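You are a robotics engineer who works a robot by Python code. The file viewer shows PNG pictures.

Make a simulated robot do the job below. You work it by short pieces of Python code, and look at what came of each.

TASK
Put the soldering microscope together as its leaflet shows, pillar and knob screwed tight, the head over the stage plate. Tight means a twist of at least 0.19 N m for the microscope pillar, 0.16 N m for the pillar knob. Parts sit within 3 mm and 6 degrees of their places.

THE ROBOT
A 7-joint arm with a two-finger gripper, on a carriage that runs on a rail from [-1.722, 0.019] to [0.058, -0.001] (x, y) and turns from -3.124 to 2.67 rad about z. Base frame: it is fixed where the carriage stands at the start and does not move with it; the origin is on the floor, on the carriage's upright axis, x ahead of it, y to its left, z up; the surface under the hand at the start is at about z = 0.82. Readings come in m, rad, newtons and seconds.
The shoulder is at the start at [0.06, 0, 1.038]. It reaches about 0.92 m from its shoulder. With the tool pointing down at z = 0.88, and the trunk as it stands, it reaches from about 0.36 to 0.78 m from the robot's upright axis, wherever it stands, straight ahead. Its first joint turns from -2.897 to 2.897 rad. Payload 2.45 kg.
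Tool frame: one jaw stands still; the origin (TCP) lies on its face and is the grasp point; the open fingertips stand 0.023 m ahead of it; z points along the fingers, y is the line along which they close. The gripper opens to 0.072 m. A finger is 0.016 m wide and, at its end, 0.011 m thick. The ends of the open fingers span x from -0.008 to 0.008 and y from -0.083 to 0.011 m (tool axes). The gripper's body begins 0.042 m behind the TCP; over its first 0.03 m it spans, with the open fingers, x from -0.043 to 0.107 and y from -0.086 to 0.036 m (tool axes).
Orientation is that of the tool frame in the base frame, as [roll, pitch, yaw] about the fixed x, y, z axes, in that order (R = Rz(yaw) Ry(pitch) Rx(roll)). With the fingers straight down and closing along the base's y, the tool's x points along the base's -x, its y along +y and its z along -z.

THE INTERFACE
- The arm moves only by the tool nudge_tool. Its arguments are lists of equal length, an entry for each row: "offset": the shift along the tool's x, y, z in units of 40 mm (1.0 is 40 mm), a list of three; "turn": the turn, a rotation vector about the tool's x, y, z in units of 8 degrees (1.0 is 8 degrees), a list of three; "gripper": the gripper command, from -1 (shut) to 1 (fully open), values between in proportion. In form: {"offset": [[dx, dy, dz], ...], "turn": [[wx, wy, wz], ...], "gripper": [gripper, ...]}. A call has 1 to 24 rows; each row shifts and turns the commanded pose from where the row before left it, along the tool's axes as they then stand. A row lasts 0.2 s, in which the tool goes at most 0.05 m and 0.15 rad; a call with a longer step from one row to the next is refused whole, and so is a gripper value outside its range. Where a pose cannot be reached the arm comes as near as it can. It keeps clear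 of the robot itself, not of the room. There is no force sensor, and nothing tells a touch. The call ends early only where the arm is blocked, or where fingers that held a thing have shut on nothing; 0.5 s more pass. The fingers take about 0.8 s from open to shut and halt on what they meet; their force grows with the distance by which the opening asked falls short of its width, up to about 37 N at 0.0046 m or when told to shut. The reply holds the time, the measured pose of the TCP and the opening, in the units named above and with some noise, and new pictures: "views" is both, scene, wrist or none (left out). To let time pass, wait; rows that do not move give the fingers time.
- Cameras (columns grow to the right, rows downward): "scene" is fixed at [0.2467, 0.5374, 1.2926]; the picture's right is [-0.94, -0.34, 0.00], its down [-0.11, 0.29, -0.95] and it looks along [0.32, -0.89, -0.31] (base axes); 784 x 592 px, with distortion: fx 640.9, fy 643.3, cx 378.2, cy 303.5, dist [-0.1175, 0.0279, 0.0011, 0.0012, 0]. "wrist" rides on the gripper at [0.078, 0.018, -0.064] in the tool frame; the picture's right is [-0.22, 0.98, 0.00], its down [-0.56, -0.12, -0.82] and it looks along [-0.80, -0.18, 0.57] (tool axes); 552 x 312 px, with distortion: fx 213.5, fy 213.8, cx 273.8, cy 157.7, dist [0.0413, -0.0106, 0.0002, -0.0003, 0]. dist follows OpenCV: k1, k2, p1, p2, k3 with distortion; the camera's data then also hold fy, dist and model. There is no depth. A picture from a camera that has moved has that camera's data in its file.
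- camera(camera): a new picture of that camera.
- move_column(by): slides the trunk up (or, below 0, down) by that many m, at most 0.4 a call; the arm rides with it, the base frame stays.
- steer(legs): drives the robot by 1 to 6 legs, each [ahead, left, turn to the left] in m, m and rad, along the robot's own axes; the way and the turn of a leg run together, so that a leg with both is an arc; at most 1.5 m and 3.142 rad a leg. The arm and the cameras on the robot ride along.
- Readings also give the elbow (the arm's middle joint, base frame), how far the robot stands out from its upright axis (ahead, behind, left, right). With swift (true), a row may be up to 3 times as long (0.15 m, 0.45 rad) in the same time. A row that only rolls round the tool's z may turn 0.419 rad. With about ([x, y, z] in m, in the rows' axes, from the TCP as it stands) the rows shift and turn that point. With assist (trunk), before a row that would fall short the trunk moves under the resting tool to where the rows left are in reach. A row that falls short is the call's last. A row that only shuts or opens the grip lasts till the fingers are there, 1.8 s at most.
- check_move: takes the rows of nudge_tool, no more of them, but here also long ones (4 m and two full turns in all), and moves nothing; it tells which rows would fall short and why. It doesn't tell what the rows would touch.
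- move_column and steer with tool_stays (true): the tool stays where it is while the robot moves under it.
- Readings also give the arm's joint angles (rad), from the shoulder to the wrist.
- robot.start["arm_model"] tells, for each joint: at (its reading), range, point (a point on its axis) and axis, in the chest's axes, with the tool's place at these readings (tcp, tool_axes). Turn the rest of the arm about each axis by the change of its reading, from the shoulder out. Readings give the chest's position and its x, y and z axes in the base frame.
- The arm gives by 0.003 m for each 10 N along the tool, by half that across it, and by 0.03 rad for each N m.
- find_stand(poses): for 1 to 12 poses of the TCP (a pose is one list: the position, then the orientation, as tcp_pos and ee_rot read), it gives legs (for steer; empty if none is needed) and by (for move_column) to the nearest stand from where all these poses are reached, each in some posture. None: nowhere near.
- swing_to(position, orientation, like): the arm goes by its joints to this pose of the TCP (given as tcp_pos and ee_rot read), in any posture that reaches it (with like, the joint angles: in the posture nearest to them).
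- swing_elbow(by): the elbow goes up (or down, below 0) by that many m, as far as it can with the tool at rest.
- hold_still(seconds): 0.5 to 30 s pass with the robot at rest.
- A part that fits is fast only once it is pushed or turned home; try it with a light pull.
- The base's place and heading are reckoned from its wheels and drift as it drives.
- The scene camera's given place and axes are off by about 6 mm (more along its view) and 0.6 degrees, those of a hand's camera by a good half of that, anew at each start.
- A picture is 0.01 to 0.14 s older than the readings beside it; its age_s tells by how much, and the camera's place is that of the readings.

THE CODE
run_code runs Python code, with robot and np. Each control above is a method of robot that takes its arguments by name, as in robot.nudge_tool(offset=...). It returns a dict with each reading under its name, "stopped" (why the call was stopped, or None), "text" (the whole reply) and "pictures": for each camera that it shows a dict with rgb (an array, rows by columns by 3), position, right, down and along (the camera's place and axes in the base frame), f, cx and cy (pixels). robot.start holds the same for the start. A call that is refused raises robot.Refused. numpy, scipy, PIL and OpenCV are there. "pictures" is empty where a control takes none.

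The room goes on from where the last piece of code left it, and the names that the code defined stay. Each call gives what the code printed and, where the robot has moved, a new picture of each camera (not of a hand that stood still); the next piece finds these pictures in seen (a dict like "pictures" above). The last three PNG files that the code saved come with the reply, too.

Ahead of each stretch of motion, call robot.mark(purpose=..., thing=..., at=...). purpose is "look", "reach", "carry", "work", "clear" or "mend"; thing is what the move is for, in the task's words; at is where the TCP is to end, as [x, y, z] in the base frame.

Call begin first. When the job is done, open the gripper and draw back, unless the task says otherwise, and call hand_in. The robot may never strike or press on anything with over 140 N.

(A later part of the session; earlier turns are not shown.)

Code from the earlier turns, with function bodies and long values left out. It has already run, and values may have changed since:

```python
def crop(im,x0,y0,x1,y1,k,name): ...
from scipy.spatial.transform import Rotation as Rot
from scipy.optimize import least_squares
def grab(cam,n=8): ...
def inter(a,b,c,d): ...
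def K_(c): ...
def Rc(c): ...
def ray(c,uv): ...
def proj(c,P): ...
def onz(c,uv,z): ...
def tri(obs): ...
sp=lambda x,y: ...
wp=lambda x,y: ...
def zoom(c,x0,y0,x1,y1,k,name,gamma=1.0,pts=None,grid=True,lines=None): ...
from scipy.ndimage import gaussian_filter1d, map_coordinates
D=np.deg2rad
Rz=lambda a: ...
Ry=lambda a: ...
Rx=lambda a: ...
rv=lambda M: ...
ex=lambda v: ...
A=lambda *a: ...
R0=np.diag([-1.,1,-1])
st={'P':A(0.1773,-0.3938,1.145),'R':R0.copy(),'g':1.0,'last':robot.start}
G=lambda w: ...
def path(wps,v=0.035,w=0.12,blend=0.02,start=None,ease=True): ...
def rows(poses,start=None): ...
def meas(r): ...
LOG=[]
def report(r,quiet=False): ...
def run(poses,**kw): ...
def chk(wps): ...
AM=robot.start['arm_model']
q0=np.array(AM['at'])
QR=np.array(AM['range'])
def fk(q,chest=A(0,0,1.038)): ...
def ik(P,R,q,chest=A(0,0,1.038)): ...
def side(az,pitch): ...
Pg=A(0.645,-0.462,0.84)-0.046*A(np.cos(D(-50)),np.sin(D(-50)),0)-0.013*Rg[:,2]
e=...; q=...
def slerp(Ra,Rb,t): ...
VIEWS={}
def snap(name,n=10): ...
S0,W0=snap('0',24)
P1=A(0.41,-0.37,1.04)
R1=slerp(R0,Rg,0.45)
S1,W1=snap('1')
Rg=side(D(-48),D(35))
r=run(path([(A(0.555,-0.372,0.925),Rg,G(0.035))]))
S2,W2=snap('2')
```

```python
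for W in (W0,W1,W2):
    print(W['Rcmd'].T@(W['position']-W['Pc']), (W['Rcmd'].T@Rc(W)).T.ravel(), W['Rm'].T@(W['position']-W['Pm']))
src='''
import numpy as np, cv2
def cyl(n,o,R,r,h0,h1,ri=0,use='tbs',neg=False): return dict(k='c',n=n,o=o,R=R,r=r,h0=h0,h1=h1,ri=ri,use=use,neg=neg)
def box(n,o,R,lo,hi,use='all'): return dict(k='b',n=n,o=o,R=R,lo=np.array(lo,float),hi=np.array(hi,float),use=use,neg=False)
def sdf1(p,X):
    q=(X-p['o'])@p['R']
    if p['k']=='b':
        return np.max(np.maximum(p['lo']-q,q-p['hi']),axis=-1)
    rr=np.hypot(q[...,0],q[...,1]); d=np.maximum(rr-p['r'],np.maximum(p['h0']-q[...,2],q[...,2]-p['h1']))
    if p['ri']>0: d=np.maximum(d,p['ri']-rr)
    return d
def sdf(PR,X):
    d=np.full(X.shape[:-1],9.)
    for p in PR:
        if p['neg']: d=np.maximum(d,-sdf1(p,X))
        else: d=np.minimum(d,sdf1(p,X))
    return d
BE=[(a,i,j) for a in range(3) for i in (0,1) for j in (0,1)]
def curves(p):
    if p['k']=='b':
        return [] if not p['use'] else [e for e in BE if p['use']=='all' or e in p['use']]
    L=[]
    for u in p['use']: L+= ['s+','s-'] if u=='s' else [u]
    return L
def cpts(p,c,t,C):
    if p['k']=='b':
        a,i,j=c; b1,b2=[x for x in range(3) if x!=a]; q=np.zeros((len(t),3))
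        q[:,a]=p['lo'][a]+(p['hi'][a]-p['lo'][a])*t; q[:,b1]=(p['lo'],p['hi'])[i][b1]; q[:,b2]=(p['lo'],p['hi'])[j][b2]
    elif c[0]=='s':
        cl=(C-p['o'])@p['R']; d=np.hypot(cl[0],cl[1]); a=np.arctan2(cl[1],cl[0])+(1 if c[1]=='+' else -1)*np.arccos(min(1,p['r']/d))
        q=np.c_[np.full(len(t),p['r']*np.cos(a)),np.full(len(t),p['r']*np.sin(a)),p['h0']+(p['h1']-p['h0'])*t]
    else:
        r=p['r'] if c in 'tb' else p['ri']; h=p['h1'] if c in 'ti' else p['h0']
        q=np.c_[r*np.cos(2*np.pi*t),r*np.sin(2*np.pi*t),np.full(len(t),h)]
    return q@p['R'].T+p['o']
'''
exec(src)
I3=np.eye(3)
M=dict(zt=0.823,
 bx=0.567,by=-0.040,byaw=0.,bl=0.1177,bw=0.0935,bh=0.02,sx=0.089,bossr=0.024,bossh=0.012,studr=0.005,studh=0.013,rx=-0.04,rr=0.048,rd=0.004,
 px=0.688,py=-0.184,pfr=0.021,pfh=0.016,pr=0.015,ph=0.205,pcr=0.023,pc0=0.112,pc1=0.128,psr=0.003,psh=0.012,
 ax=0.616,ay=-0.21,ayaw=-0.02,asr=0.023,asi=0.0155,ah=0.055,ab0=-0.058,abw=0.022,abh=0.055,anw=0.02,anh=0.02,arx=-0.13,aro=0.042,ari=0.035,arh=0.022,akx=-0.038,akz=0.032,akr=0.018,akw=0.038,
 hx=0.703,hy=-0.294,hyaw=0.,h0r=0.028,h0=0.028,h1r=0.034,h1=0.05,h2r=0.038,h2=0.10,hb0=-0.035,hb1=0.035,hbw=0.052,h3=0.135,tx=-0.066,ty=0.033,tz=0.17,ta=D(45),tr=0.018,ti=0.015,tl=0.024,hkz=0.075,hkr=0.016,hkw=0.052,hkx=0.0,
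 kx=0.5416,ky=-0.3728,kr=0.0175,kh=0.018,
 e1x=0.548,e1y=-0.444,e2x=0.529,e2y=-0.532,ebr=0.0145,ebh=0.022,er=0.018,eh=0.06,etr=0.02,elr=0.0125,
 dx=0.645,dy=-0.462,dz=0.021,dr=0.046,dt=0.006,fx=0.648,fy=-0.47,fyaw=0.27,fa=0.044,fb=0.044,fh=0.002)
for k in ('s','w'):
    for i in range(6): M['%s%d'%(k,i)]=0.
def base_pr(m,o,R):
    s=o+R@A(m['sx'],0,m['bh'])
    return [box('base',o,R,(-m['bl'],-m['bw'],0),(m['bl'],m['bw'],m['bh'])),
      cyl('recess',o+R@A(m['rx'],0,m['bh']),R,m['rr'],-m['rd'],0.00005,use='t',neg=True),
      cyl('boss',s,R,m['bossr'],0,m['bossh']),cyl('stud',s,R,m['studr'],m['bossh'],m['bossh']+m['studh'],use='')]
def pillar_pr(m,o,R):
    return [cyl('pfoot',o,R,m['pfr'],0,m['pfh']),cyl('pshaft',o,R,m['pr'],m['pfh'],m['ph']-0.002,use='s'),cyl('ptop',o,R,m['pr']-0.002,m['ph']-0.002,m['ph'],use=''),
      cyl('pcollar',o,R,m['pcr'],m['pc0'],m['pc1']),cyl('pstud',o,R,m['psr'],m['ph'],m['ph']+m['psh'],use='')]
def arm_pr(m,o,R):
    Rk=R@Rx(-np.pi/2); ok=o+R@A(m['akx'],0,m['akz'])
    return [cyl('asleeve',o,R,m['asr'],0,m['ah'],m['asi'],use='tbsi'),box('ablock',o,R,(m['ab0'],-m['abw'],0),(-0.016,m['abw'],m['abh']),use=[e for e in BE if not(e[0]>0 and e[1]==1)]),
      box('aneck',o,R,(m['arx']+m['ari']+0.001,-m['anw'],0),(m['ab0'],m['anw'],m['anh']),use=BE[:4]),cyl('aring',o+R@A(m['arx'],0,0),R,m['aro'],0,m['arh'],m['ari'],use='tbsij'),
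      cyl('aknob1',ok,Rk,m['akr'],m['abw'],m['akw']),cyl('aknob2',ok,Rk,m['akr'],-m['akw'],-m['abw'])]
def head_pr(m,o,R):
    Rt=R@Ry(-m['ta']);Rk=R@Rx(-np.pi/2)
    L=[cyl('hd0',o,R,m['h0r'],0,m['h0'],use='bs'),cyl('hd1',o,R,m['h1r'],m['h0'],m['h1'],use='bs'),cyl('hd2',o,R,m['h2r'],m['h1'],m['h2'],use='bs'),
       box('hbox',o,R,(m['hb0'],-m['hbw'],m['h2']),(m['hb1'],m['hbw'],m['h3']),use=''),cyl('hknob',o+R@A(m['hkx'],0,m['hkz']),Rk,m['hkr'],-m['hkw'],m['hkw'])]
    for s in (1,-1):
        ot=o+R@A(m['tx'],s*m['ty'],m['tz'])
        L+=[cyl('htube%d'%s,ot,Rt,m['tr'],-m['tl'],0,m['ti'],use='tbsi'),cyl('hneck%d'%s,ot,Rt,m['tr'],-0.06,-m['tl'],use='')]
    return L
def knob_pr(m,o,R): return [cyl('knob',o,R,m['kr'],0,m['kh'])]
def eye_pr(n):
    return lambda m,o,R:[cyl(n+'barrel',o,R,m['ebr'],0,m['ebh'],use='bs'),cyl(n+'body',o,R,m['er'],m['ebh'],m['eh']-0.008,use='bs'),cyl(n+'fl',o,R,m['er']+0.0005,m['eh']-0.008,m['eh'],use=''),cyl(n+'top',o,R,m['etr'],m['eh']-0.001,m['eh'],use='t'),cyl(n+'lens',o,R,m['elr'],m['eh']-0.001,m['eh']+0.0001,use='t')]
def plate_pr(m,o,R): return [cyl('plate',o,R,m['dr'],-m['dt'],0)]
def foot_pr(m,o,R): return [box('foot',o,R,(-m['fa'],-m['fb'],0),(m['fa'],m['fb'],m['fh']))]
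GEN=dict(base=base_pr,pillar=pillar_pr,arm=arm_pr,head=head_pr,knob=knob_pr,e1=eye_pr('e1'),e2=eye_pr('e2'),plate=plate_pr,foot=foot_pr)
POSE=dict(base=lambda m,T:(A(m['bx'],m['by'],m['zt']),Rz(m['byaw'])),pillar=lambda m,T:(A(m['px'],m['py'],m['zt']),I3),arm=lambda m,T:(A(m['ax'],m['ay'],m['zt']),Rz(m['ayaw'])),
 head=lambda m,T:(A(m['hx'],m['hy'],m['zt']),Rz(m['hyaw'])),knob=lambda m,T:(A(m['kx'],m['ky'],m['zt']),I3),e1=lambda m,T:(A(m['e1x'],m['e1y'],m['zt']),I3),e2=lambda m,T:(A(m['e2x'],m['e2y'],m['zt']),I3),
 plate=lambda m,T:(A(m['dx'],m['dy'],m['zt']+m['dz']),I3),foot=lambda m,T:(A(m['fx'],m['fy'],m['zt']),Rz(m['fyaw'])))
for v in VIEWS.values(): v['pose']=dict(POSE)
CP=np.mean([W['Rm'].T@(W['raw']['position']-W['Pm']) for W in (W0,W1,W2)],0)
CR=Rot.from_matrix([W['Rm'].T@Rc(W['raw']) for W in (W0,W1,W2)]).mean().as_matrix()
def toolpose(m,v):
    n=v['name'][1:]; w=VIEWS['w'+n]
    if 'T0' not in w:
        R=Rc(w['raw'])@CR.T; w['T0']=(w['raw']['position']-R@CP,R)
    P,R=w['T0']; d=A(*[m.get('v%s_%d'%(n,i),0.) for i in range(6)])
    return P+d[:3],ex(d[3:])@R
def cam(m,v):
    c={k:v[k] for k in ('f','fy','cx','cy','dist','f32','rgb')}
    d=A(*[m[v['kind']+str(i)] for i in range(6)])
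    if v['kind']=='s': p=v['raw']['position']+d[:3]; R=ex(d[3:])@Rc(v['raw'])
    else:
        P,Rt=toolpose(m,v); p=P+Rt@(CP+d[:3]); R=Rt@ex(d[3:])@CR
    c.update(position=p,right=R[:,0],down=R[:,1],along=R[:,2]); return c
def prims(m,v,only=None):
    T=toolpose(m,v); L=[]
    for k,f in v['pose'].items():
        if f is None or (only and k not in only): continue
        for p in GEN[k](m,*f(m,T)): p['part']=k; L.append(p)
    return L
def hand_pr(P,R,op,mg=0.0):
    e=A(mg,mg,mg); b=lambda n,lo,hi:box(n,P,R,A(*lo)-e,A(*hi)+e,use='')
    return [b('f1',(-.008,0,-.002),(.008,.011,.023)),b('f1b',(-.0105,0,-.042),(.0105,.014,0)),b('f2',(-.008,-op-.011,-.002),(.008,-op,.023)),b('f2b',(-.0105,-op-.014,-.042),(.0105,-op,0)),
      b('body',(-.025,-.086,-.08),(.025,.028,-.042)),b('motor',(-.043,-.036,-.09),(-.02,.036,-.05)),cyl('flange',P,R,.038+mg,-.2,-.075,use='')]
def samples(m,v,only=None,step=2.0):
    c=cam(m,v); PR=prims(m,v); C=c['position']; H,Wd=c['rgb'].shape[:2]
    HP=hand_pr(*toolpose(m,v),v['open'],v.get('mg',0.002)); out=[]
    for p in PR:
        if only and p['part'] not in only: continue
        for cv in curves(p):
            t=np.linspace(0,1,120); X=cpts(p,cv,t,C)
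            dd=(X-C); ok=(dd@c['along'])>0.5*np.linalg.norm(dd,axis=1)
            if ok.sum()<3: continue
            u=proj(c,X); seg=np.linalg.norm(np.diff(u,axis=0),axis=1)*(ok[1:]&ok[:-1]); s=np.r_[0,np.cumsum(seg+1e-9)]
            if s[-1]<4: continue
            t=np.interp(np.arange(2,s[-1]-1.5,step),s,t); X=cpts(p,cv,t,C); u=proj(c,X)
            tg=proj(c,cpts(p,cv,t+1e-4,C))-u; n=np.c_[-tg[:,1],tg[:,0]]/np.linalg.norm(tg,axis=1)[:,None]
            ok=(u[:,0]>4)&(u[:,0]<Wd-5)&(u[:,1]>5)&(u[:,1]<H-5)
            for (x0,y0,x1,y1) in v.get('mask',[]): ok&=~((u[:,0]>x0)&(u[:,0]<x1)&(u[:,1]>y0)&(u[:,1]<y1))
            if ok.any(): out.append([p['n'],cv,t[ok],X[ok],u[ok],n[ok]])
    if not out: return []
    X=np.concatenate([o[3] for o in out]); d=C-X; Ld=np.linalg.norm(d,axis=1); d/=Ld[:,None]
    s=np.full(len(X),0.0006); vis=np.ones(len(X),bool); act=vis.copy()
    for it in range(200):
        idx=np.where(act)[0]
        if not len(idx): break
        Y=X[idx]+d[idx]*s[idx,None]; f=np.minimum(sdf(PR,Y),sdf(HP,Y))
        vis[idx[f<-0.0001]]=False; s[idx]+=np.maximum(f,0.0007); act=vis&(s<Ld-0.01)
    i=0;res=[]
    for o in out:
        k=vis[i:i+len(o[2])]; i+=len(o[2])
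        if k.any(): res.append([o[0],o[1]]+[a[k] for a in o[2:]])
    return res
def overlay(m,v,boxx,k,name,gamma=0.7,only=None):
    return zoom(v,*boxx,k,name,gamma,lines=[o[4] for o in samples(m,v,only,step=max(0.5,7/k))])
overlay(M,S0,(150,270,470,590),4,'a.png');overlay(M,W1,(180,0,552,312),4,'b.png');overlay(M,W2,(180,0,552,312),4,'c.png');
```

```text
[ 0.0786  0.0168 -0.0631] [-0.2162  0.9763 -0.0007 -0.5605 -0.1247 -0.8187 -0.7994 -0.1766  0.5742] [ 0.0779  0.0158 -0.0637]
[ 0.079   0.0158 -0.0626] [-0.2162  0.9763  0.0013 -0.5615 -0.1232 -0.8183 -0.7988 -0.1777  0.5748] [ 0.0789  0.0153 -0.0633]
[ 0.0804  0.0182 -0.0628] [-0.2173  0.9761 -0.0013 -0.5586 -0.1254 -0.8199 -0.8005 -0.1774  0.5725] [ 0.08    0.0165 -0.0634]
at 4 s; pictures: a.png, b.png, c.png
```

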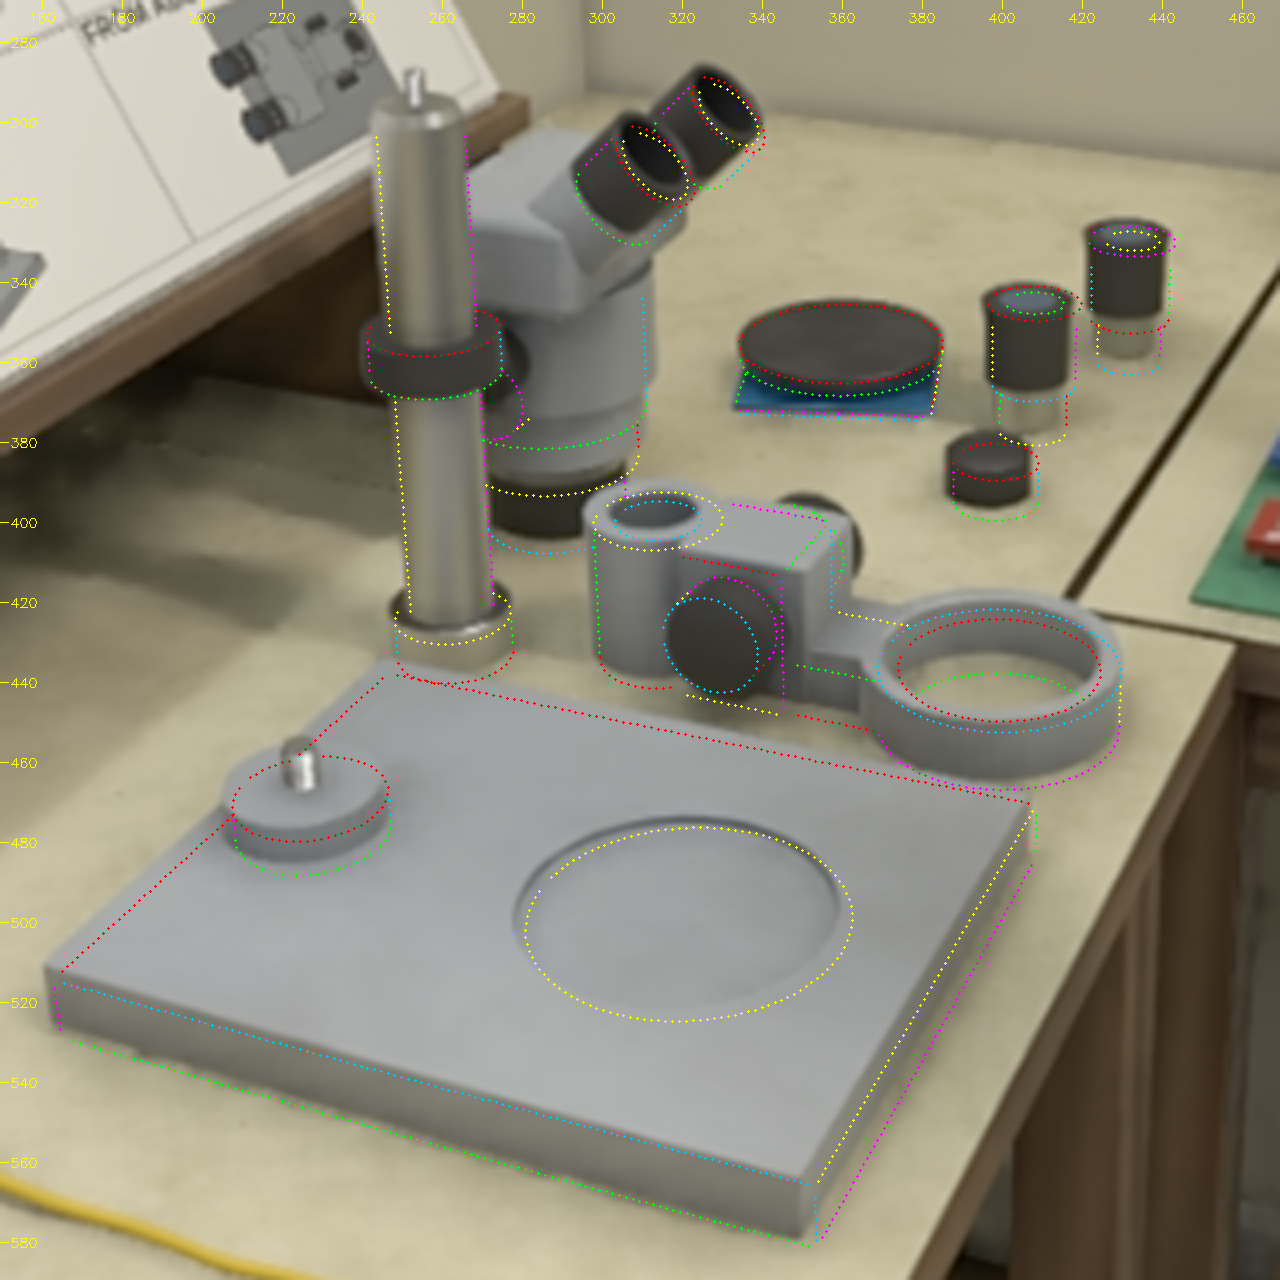

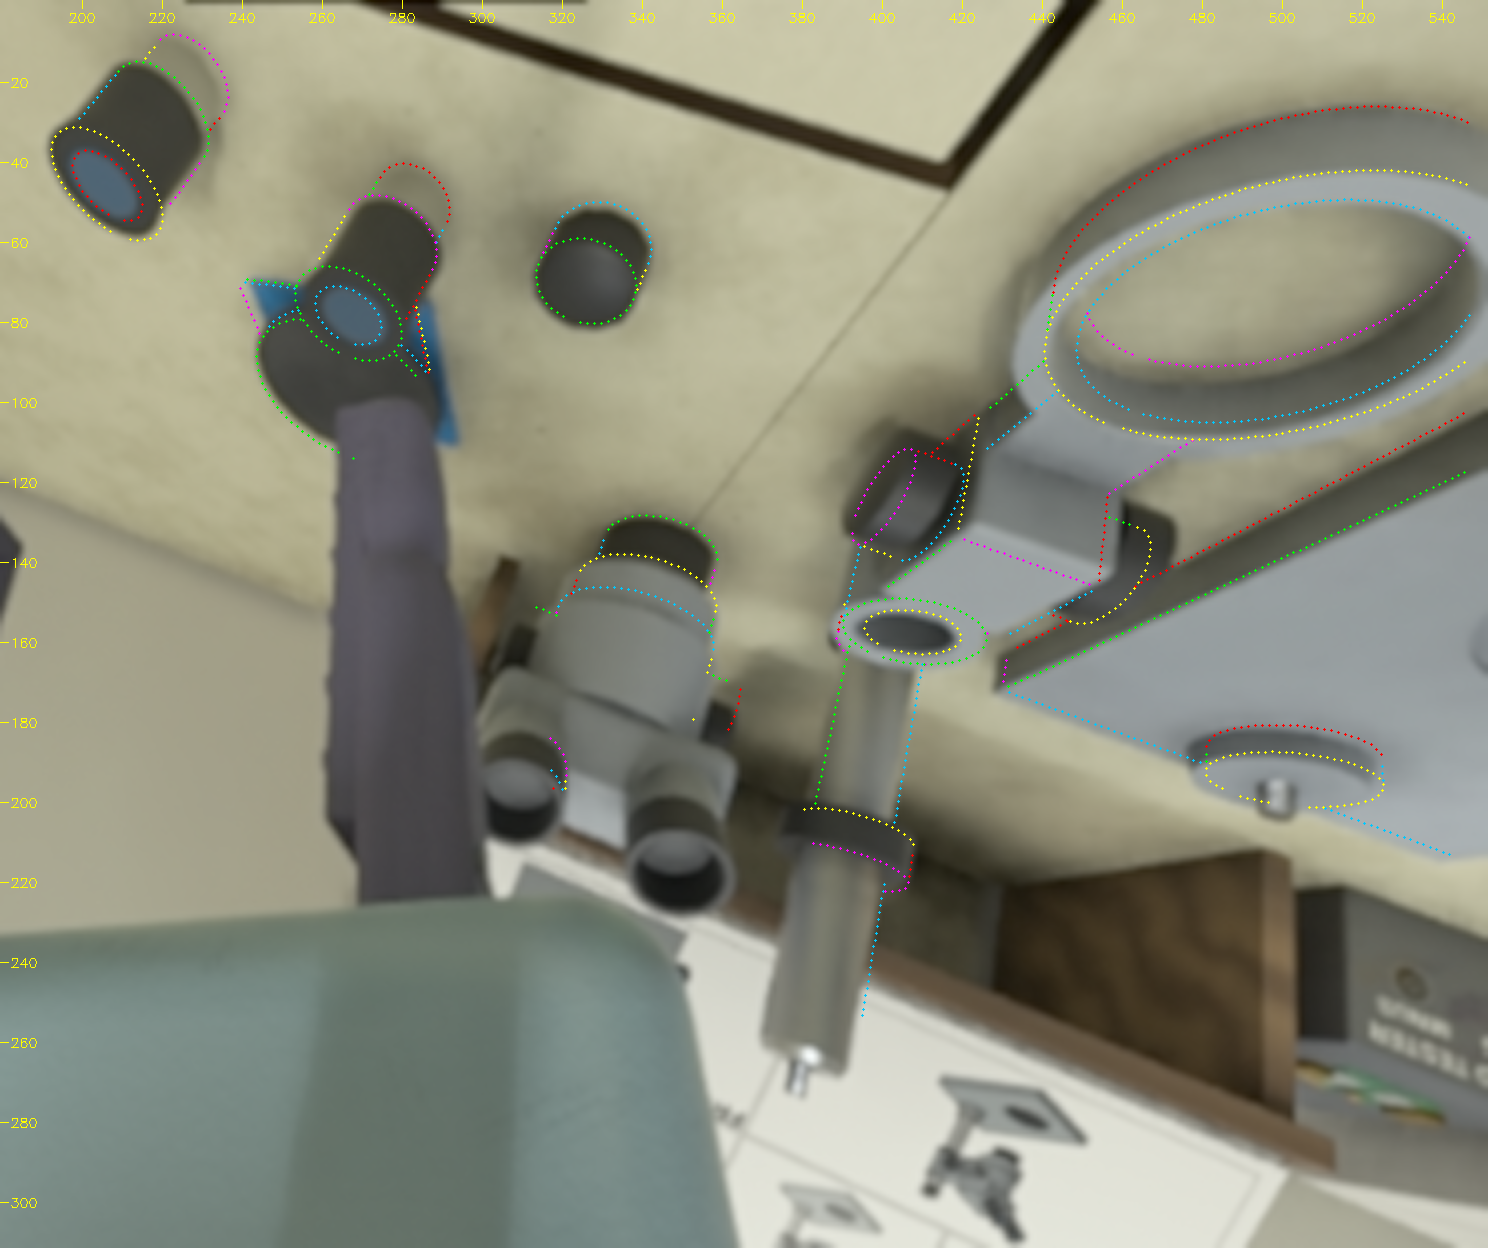

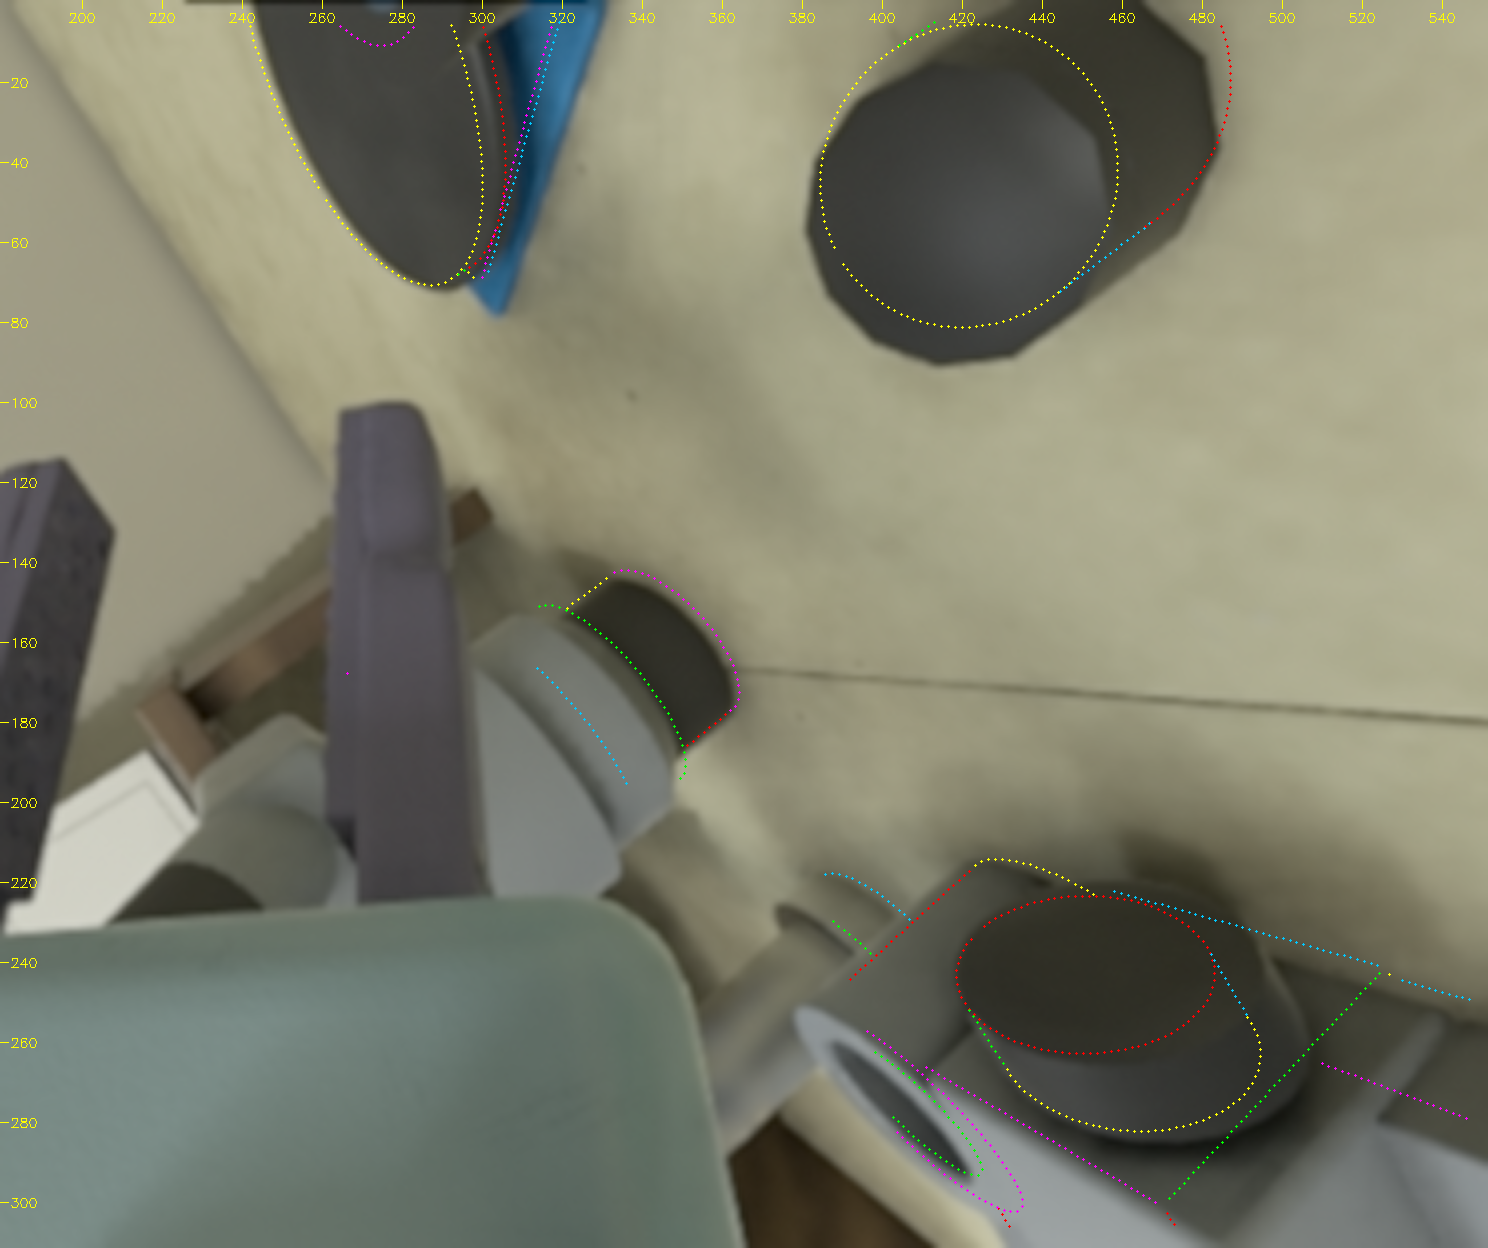

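```python
import inspect,time
from scipy.sparse import lil_matrix
WM=np.zeros((312,552),np.uint8)
cv2.fillPoly(WM,[np.int32([(0,285),(15,260),(45,244),(268,224),(260,205),(261,140),(264,101),(284,99),(291,120),(298,170),(303,223),(333,223),(350,238),(366,312),(0,312)])],1)
WMD=cv2.dilate(WM,np.ones((7,7),np.uint8))
def hand_pr(P,R,op,mg=0.0):
    e=A(mg,mg,mg); b=lambda n,lo,hi:box(n,P,R,A(*lo)-e,A(*hi)+e,use='')
    L=[b('f2',(-.008,-op-.011,-.002),(.008,-op,.023)),b('f2b',(-.0105,-op-.014,-.042),(.0105,-op,0))]
    if st.get('wristonly'): return L
    return L+[b('f1',(-.008,0,-.002),(.008,.011,.023)),b('f1b',(-.0105,0,-.042),(.0105,.014,0)),
      b('body',(-.025,-.086,-.08),(.025,.024,-.042)),b('motor',(-.043,-.036,-.09),(-.02,.03,-.05)),cyl('flange',P,R,.038+mg,-.12,-.075,use=''),cyl('wr',P,R,.045+mg,-.23,-.12,use=''),b('cam',(.07,-.003,-.095),(.108,.036,-.054)),b('strut',(.03,0,-.092),(.08,.022,-.07))]
_samples=samples
def samples(m,v,only=None,step=2.0):
    st['wristonly']=v['kind']=='w'
    try: L=_samples(m,v,only,step)
    finally: st['wristonly']=False
    if v['kind']=='s': return L
    out=[]
    for o in L:
        k=v.get('wm',WMD)[np.round(o[4][:,1]).astype(int),np.round(o[4][:,0]).astype(int)]==0
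        if k.any(): out.append(o[:2]+[a[k] for a in o[2:]])
    return out
def measure(m,v,only=None,rng=3.0,thr=2.5,step=2.0):
    im=v['f32']; out=[]
    s=np.arange(-rng-1,rng+1.01,0.25)
    for n_,cv,t,X,u,n in samples(m,v,only,step):
        if (n_,cv) in v.get('skip',()) or n_ in v.get('skip',()): continue
        tg=np.c_[n[:,1],-n[:,0]]; pr=0
        for a in (-0.8,0,0.8):
            Q=u[:,None,:]+s[None,:,None]*n[:,None,:]+a*tg[:,None,:]
            pr=pr+cv2.remap(im,Q[...,0].astype(np.float32),Q[...,1].astype(np.float32),cv2.INTER_CUBIC,borderMode=cv2.BORDER_REPLICATE)/3
        g=gaussian_filter1d(pr,2.2,axis=1,order=1,mode='nearest')*4
        g=np.sqrt((g**2*A(.3,.5,.2)).sum(2))
        pk=np.zeros_like(g,bool); pk[:,3:-3]=(g[:,3:-3]>=g[:,2:-4])&(g[:,3:-3]>g[:,4:-2])
        sc=np.where(pk&(g>thr),np.sqrt(g)*np.exp(-0.5*(s/(rng*0.7))**2),0); j=sc.argmax(1); i=np.arange(len(j)); ok=sc[i,j]>0
        j=np.clip(j,1,len(s)-2); a,b,c=g[i,j-1],g[i,j],g[i,j+1]; off=s[j]+0.25*0.5*(a-c)/np.minimum(a-2*b+c,-1e-9)
        if ok.sum()>=2: out.append((n_,cv,t[ok],(u+off[:,None]*n)[ok],n[ok],np.clip(b[ok]/12,0.25,1)))
    return out
def vres(m,v,E,only=None):
    if not E: return np.zeros(0)
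    c=cam(m,v); PR={p['n']:p for p in prims(m,v,only)}
    X=np.concatenate([cpts(PR[e[0]],e[1],e[2],c['position']) for e in E])
    return ((proj(c,X)-np.concatenate([e[3] for e in E]))*np.concatenate([e[4] for e in E])).sum(1)
PRI={}
for i in range(3):
    PRI['s%d'%i]=(0,0.006);PRI['s%d'%(i+3)]=(0,0.008);PRI['w%d'%i]=(0,0.003);PRI['w%d'%(i+3)]=(0,0.005)
def viewpri(n):
    w=VIEWS['w'+n]; toolpose(M,w); P,R=w['T0']; d=0.5*np.r_[w['Pm']-P,rv(w['Rm']@R.T)]
    for i in range(6):
        k='v%s_%d'%(n,i); PRI[k]=(d[i],0.0005 if i<3 else 0.0015); M.setdefault(k,d[i])
    return ['v%s_%d'%(n,i) for i in range(6)]
class Spy(dict):
    def __init__(s,d): super().__init__(d); s.used=set()
    def __getitem__(s,k): s.used.add(k); return dict.__getitem__(s,k)
    def get(s,k,d=None): s.used.add(k); return dict.get(s,k,d)
EXTRA=[]
def fit(views,keys,rngs=(3,2,1.5),only=None,sig=0.6,its=3,verbose=True,extra=True):
    keys=list(dict.fromkeys(keys)); V=[VIEWS[n] for n in views]; x0={k:M[k] for k in keys}
    for rng in rngs:
        Es=[measure(M,v,only,rng*v.get('rs',1)) for v in V]
        for it in range(its):
            Hh=np.zeros((len(keys),)*2); gg=np.zeros(len(keys)); info=[]
            fs=[(v['name'],(lambda m,v=v,E=E:vres(m,v,E,only)),np.concatenate([e[5] for e in E])/sig/v.get('rs',1),rng*0.25*v.get('rs',1)) for v,E in zip(V,Es) if E]
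            if extra: fs+=[('x',f,1.0,3.0) for f in EXTRA]
            for nm,f,w0,cc in fs:
                sp_=Spy(M); r=f(sp_); w=w0**2/(1+(r/cc)**2); idx=[i for i,k in enumerate(keys) if k in sp_.used]
                if not idx: continue
                J=np.zeros((len(r),len(idx)))
                for a,i in enumerate(idx):
                    m=dict(M); m[keys[i]]+=1e-6; J[:,a]=(f(m)-r)/1e-6
                Hh[np.ix_(idx,idx)]+=J.T@(J*w[:,None]); gg[idx]+=J.T@(w*r); info.append('%s n%d med%.2f'%(nm,len(r),np.median(abs(r))))
            for i,k in enumerate(keys):
                mu,sg=PRI.get(k,(x0[k],0.1 if ('yaw' in k or k=='ta') else 0.006)); Hh[i,i]+=1/sg**2; gg[i]+=(M[k]-mu)/sg**2
            dx=-np.linalg.solve(Hh,gg)
            for k,d in zip(keys,dx): M[k]+=d
    sd=np.sqrt(np.diag(np.linalg.inv(Hh))); st['sd']=dict(zip(keys,sd))
    if verbose:
        print('; '.join(info)); print(' '.join('%s=%.1f(%.1f)'%(k,M[k]*1e3,s*1e3) for k,s in zip(keys,sd) if (verbose is True and k[0]!='v') or (verbose is not True and (verbose=='all' or k in verbose))))
M.update(ab0=-0.064,aro=0.045,ari=0.037,akx=-0.04,akr=0.02,h0=0.031,h1=0.058,h2r=0.04,h1r=0.036,hkz=0.088,bossr=0.025,rx=-0.037,kx=0.5435,ky=-0.372,fx=0.644,fy=-0.461,asr=0.024,e1x=0.55,e1y=-0.446,s3=0.004,s5=-0.002)
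W2['rs']=1.5
CAL=['s%d'%i for i in range(6)]+['w%d'%i for i in range(6)]
VK=sum([viewpri(n) for n in '012'],[])
t=time.time()
POS='zt bx by byaw px py ax ay ayaw hx hy hyaw kx ky e1x e1y e2x e2y dx dy dz fx fy fyaw'.split()
fit(['s0','w0','w1','w2'],CAL+POS,rngs=(5,4))
ALL=[k for k in M if k not in 'studr studh rd ph psr psh h2 hb0 hb1 hbw h3'.split()]
fit(['s0','w0','w1','w2'],ALL,rngs=(4,3,3,2,1.5),verbose='all');print(time.time()-t)
overlay(M,S0,(150,270,470,590),4,'a.png');overlay(M,W1,(180,0,552,312),4,'b.png');overlay(M,W2,(180,0,552,312),4,'c.png');
```

```text
s0 n1906 med0.55; w0 n942 med0.48; w1 n1638 med0.71; w2 n958 med1.02
s0=-0.7(1.7) s1=-3.6(0.8) s2=-0.0(1.2) s3=3.8(0.4) s4=1.9(0.6) s5=0.8(1.0) w0=2.0(1.3) w1=0.9(0.7) w2=3.4(1.0) w3=2.6(0.5) w4=-14.7(0.7) w5=-0.7(0.7) zt=825.2(1.1) bx=567.9(1.4) by=-39.4(0.6) byaw=-8.9(1.1) px=687.0(1.3) py=-183.9(0.5) ax=617.0(1.3) ay=-210.3(0.6) ayaw=-12.8(1.4) hx=702.1(1.3) hy=-293.0(0.5) hyaw=-1.7(2.4) kx=543.1(1.3) ky=-371.1(0.6) e1x=548.2(1.3) e1y=-439.9(0.6) e2x=530.1(1.3) e2y=-531.5(0.6) dx=641.7(1.3) dy=-458.1(0.6) dz=19.1(0.2) fx=643.3(1.3) fy=-459.3(0.6) fyaw=277.1(4.1)
s0 n1901 med0.17; w0 n950 med0.18; w1 n1618 med0.20; w2 n981 med0.28
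zt=823.4(1.4) bx=568.7(1.5) by=-34.8(1.0) byaw=-15.0(2.4) bl=119.1(0.2) bw=94.5(0.2) bh=20.8(0.1) sx=89.2(0.3) bossr=25.4(0.1) bossh=12.7(0.2) rx=-39.8(0.2) rr=48.3(0.2) px=688.2(1.5) py=-181.1(1.0) pfr=22.4(0.2) pfh=16.5(0.3) pr=16.0(0.1) pcr=25.5(0.2) pc0=109.4(0.3) pc1=128.7(0.4) ax=616.0(1.4) ay=-206.9(0.9) ayaw=-14.4(2.5) asr=24.8(0.2) asi=15.2(0.2) ah=54.6(0.2) ab0=-68.4(0.3) abw=21.5(0.1) abh=53.6(0.2) anw=19.8(0.2) anh=22.2(0.2) arx=-129.2(0.3) aro=45.8(0.1) ari=38.0(0.1) arh=22.6(0.1) akx=-44.4(0.3) akz=29.3(0.2) akr=20.5(0.1) akw=41.7(0.2) hx=701.4(1.5) hy=-291.0(1.0) hyaw=-6.8(3.2) h0r=27.7(0.2) h0=34.7(0.3) h1r=38.0(0.3) h1=60.7(0.3) h2r=43.0(0.3) tx=-67.0(0.4) ty=31.9(0.1) tz=171.7(0.3) ta=828.1(8.6) tr=17.9(0.1) ti=17.5(0.2) tl=26.3(0.3) hkz=84.7(0.9) hkr=14.8(1.4) hkw=53.9(0.4) hkx=-0.1(1.8) kx=541.6(1.4) ky=-368.6(0.9) kr=18.2(0.1) kh=17.2(0.2) e1x=547.2(1.5) e1y=-438.3(0.9) e2x=528.4(1.6) e2y=-530.9(1.0) ebr=14.9(0.2) ebh=21.2(0.3) er=18.3(0.1) eh=59.4(0.2) etr=15.6(0.3) elr=15.4(0.2) dx=641.5(1.6) dy=-457.9(1.0) dz=17.6(0.3) dr=47.1(0.2) dt=4.9(0.4) fx=643.0(1.5) fy=-459.3(1.0) fyaw=272.1(4.6) fa=44.8(0.2) fb=45.6(0.3) fh=-0.0(0.2) s0=-1.1(2.3) s1=6.9(2.1) s2=5.7(1.6) s3=7.6(0.6) s4=2.1(0.8) s5=-3.2(2.3) w0=1.8(1.5) w1=3.6(1.1) w2=0.1(1.3) w3=-0.2(1.1) w4=-5.8(1.5) w5=1.3(2.0) v0_0=-0.1(0.5) v0_1=-0.0(0.5) v0_2=-0.0(0.5) v0_3=0.0(1.0) v0_4=-0.5(1.2) v0_5=-1.5(1.1) v1_0=-0.5(0.3) v1_1=0.4(0.4) v1_2=-0.2(0.4) v1_3=0.7(1.0) v1_4=1.3(1.1) v1_5=1.1(1.0) v2_0=0.5(0.4) v2_1=0.1(0.5) v2_2=0.3(0.5) v2_3=-0.7(1.1) v2_4=-1.1(1.2) v2_5=0.4(1.1)
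12.145103693008423
at 4 s; pictures: a.png, b.png, c.png
```

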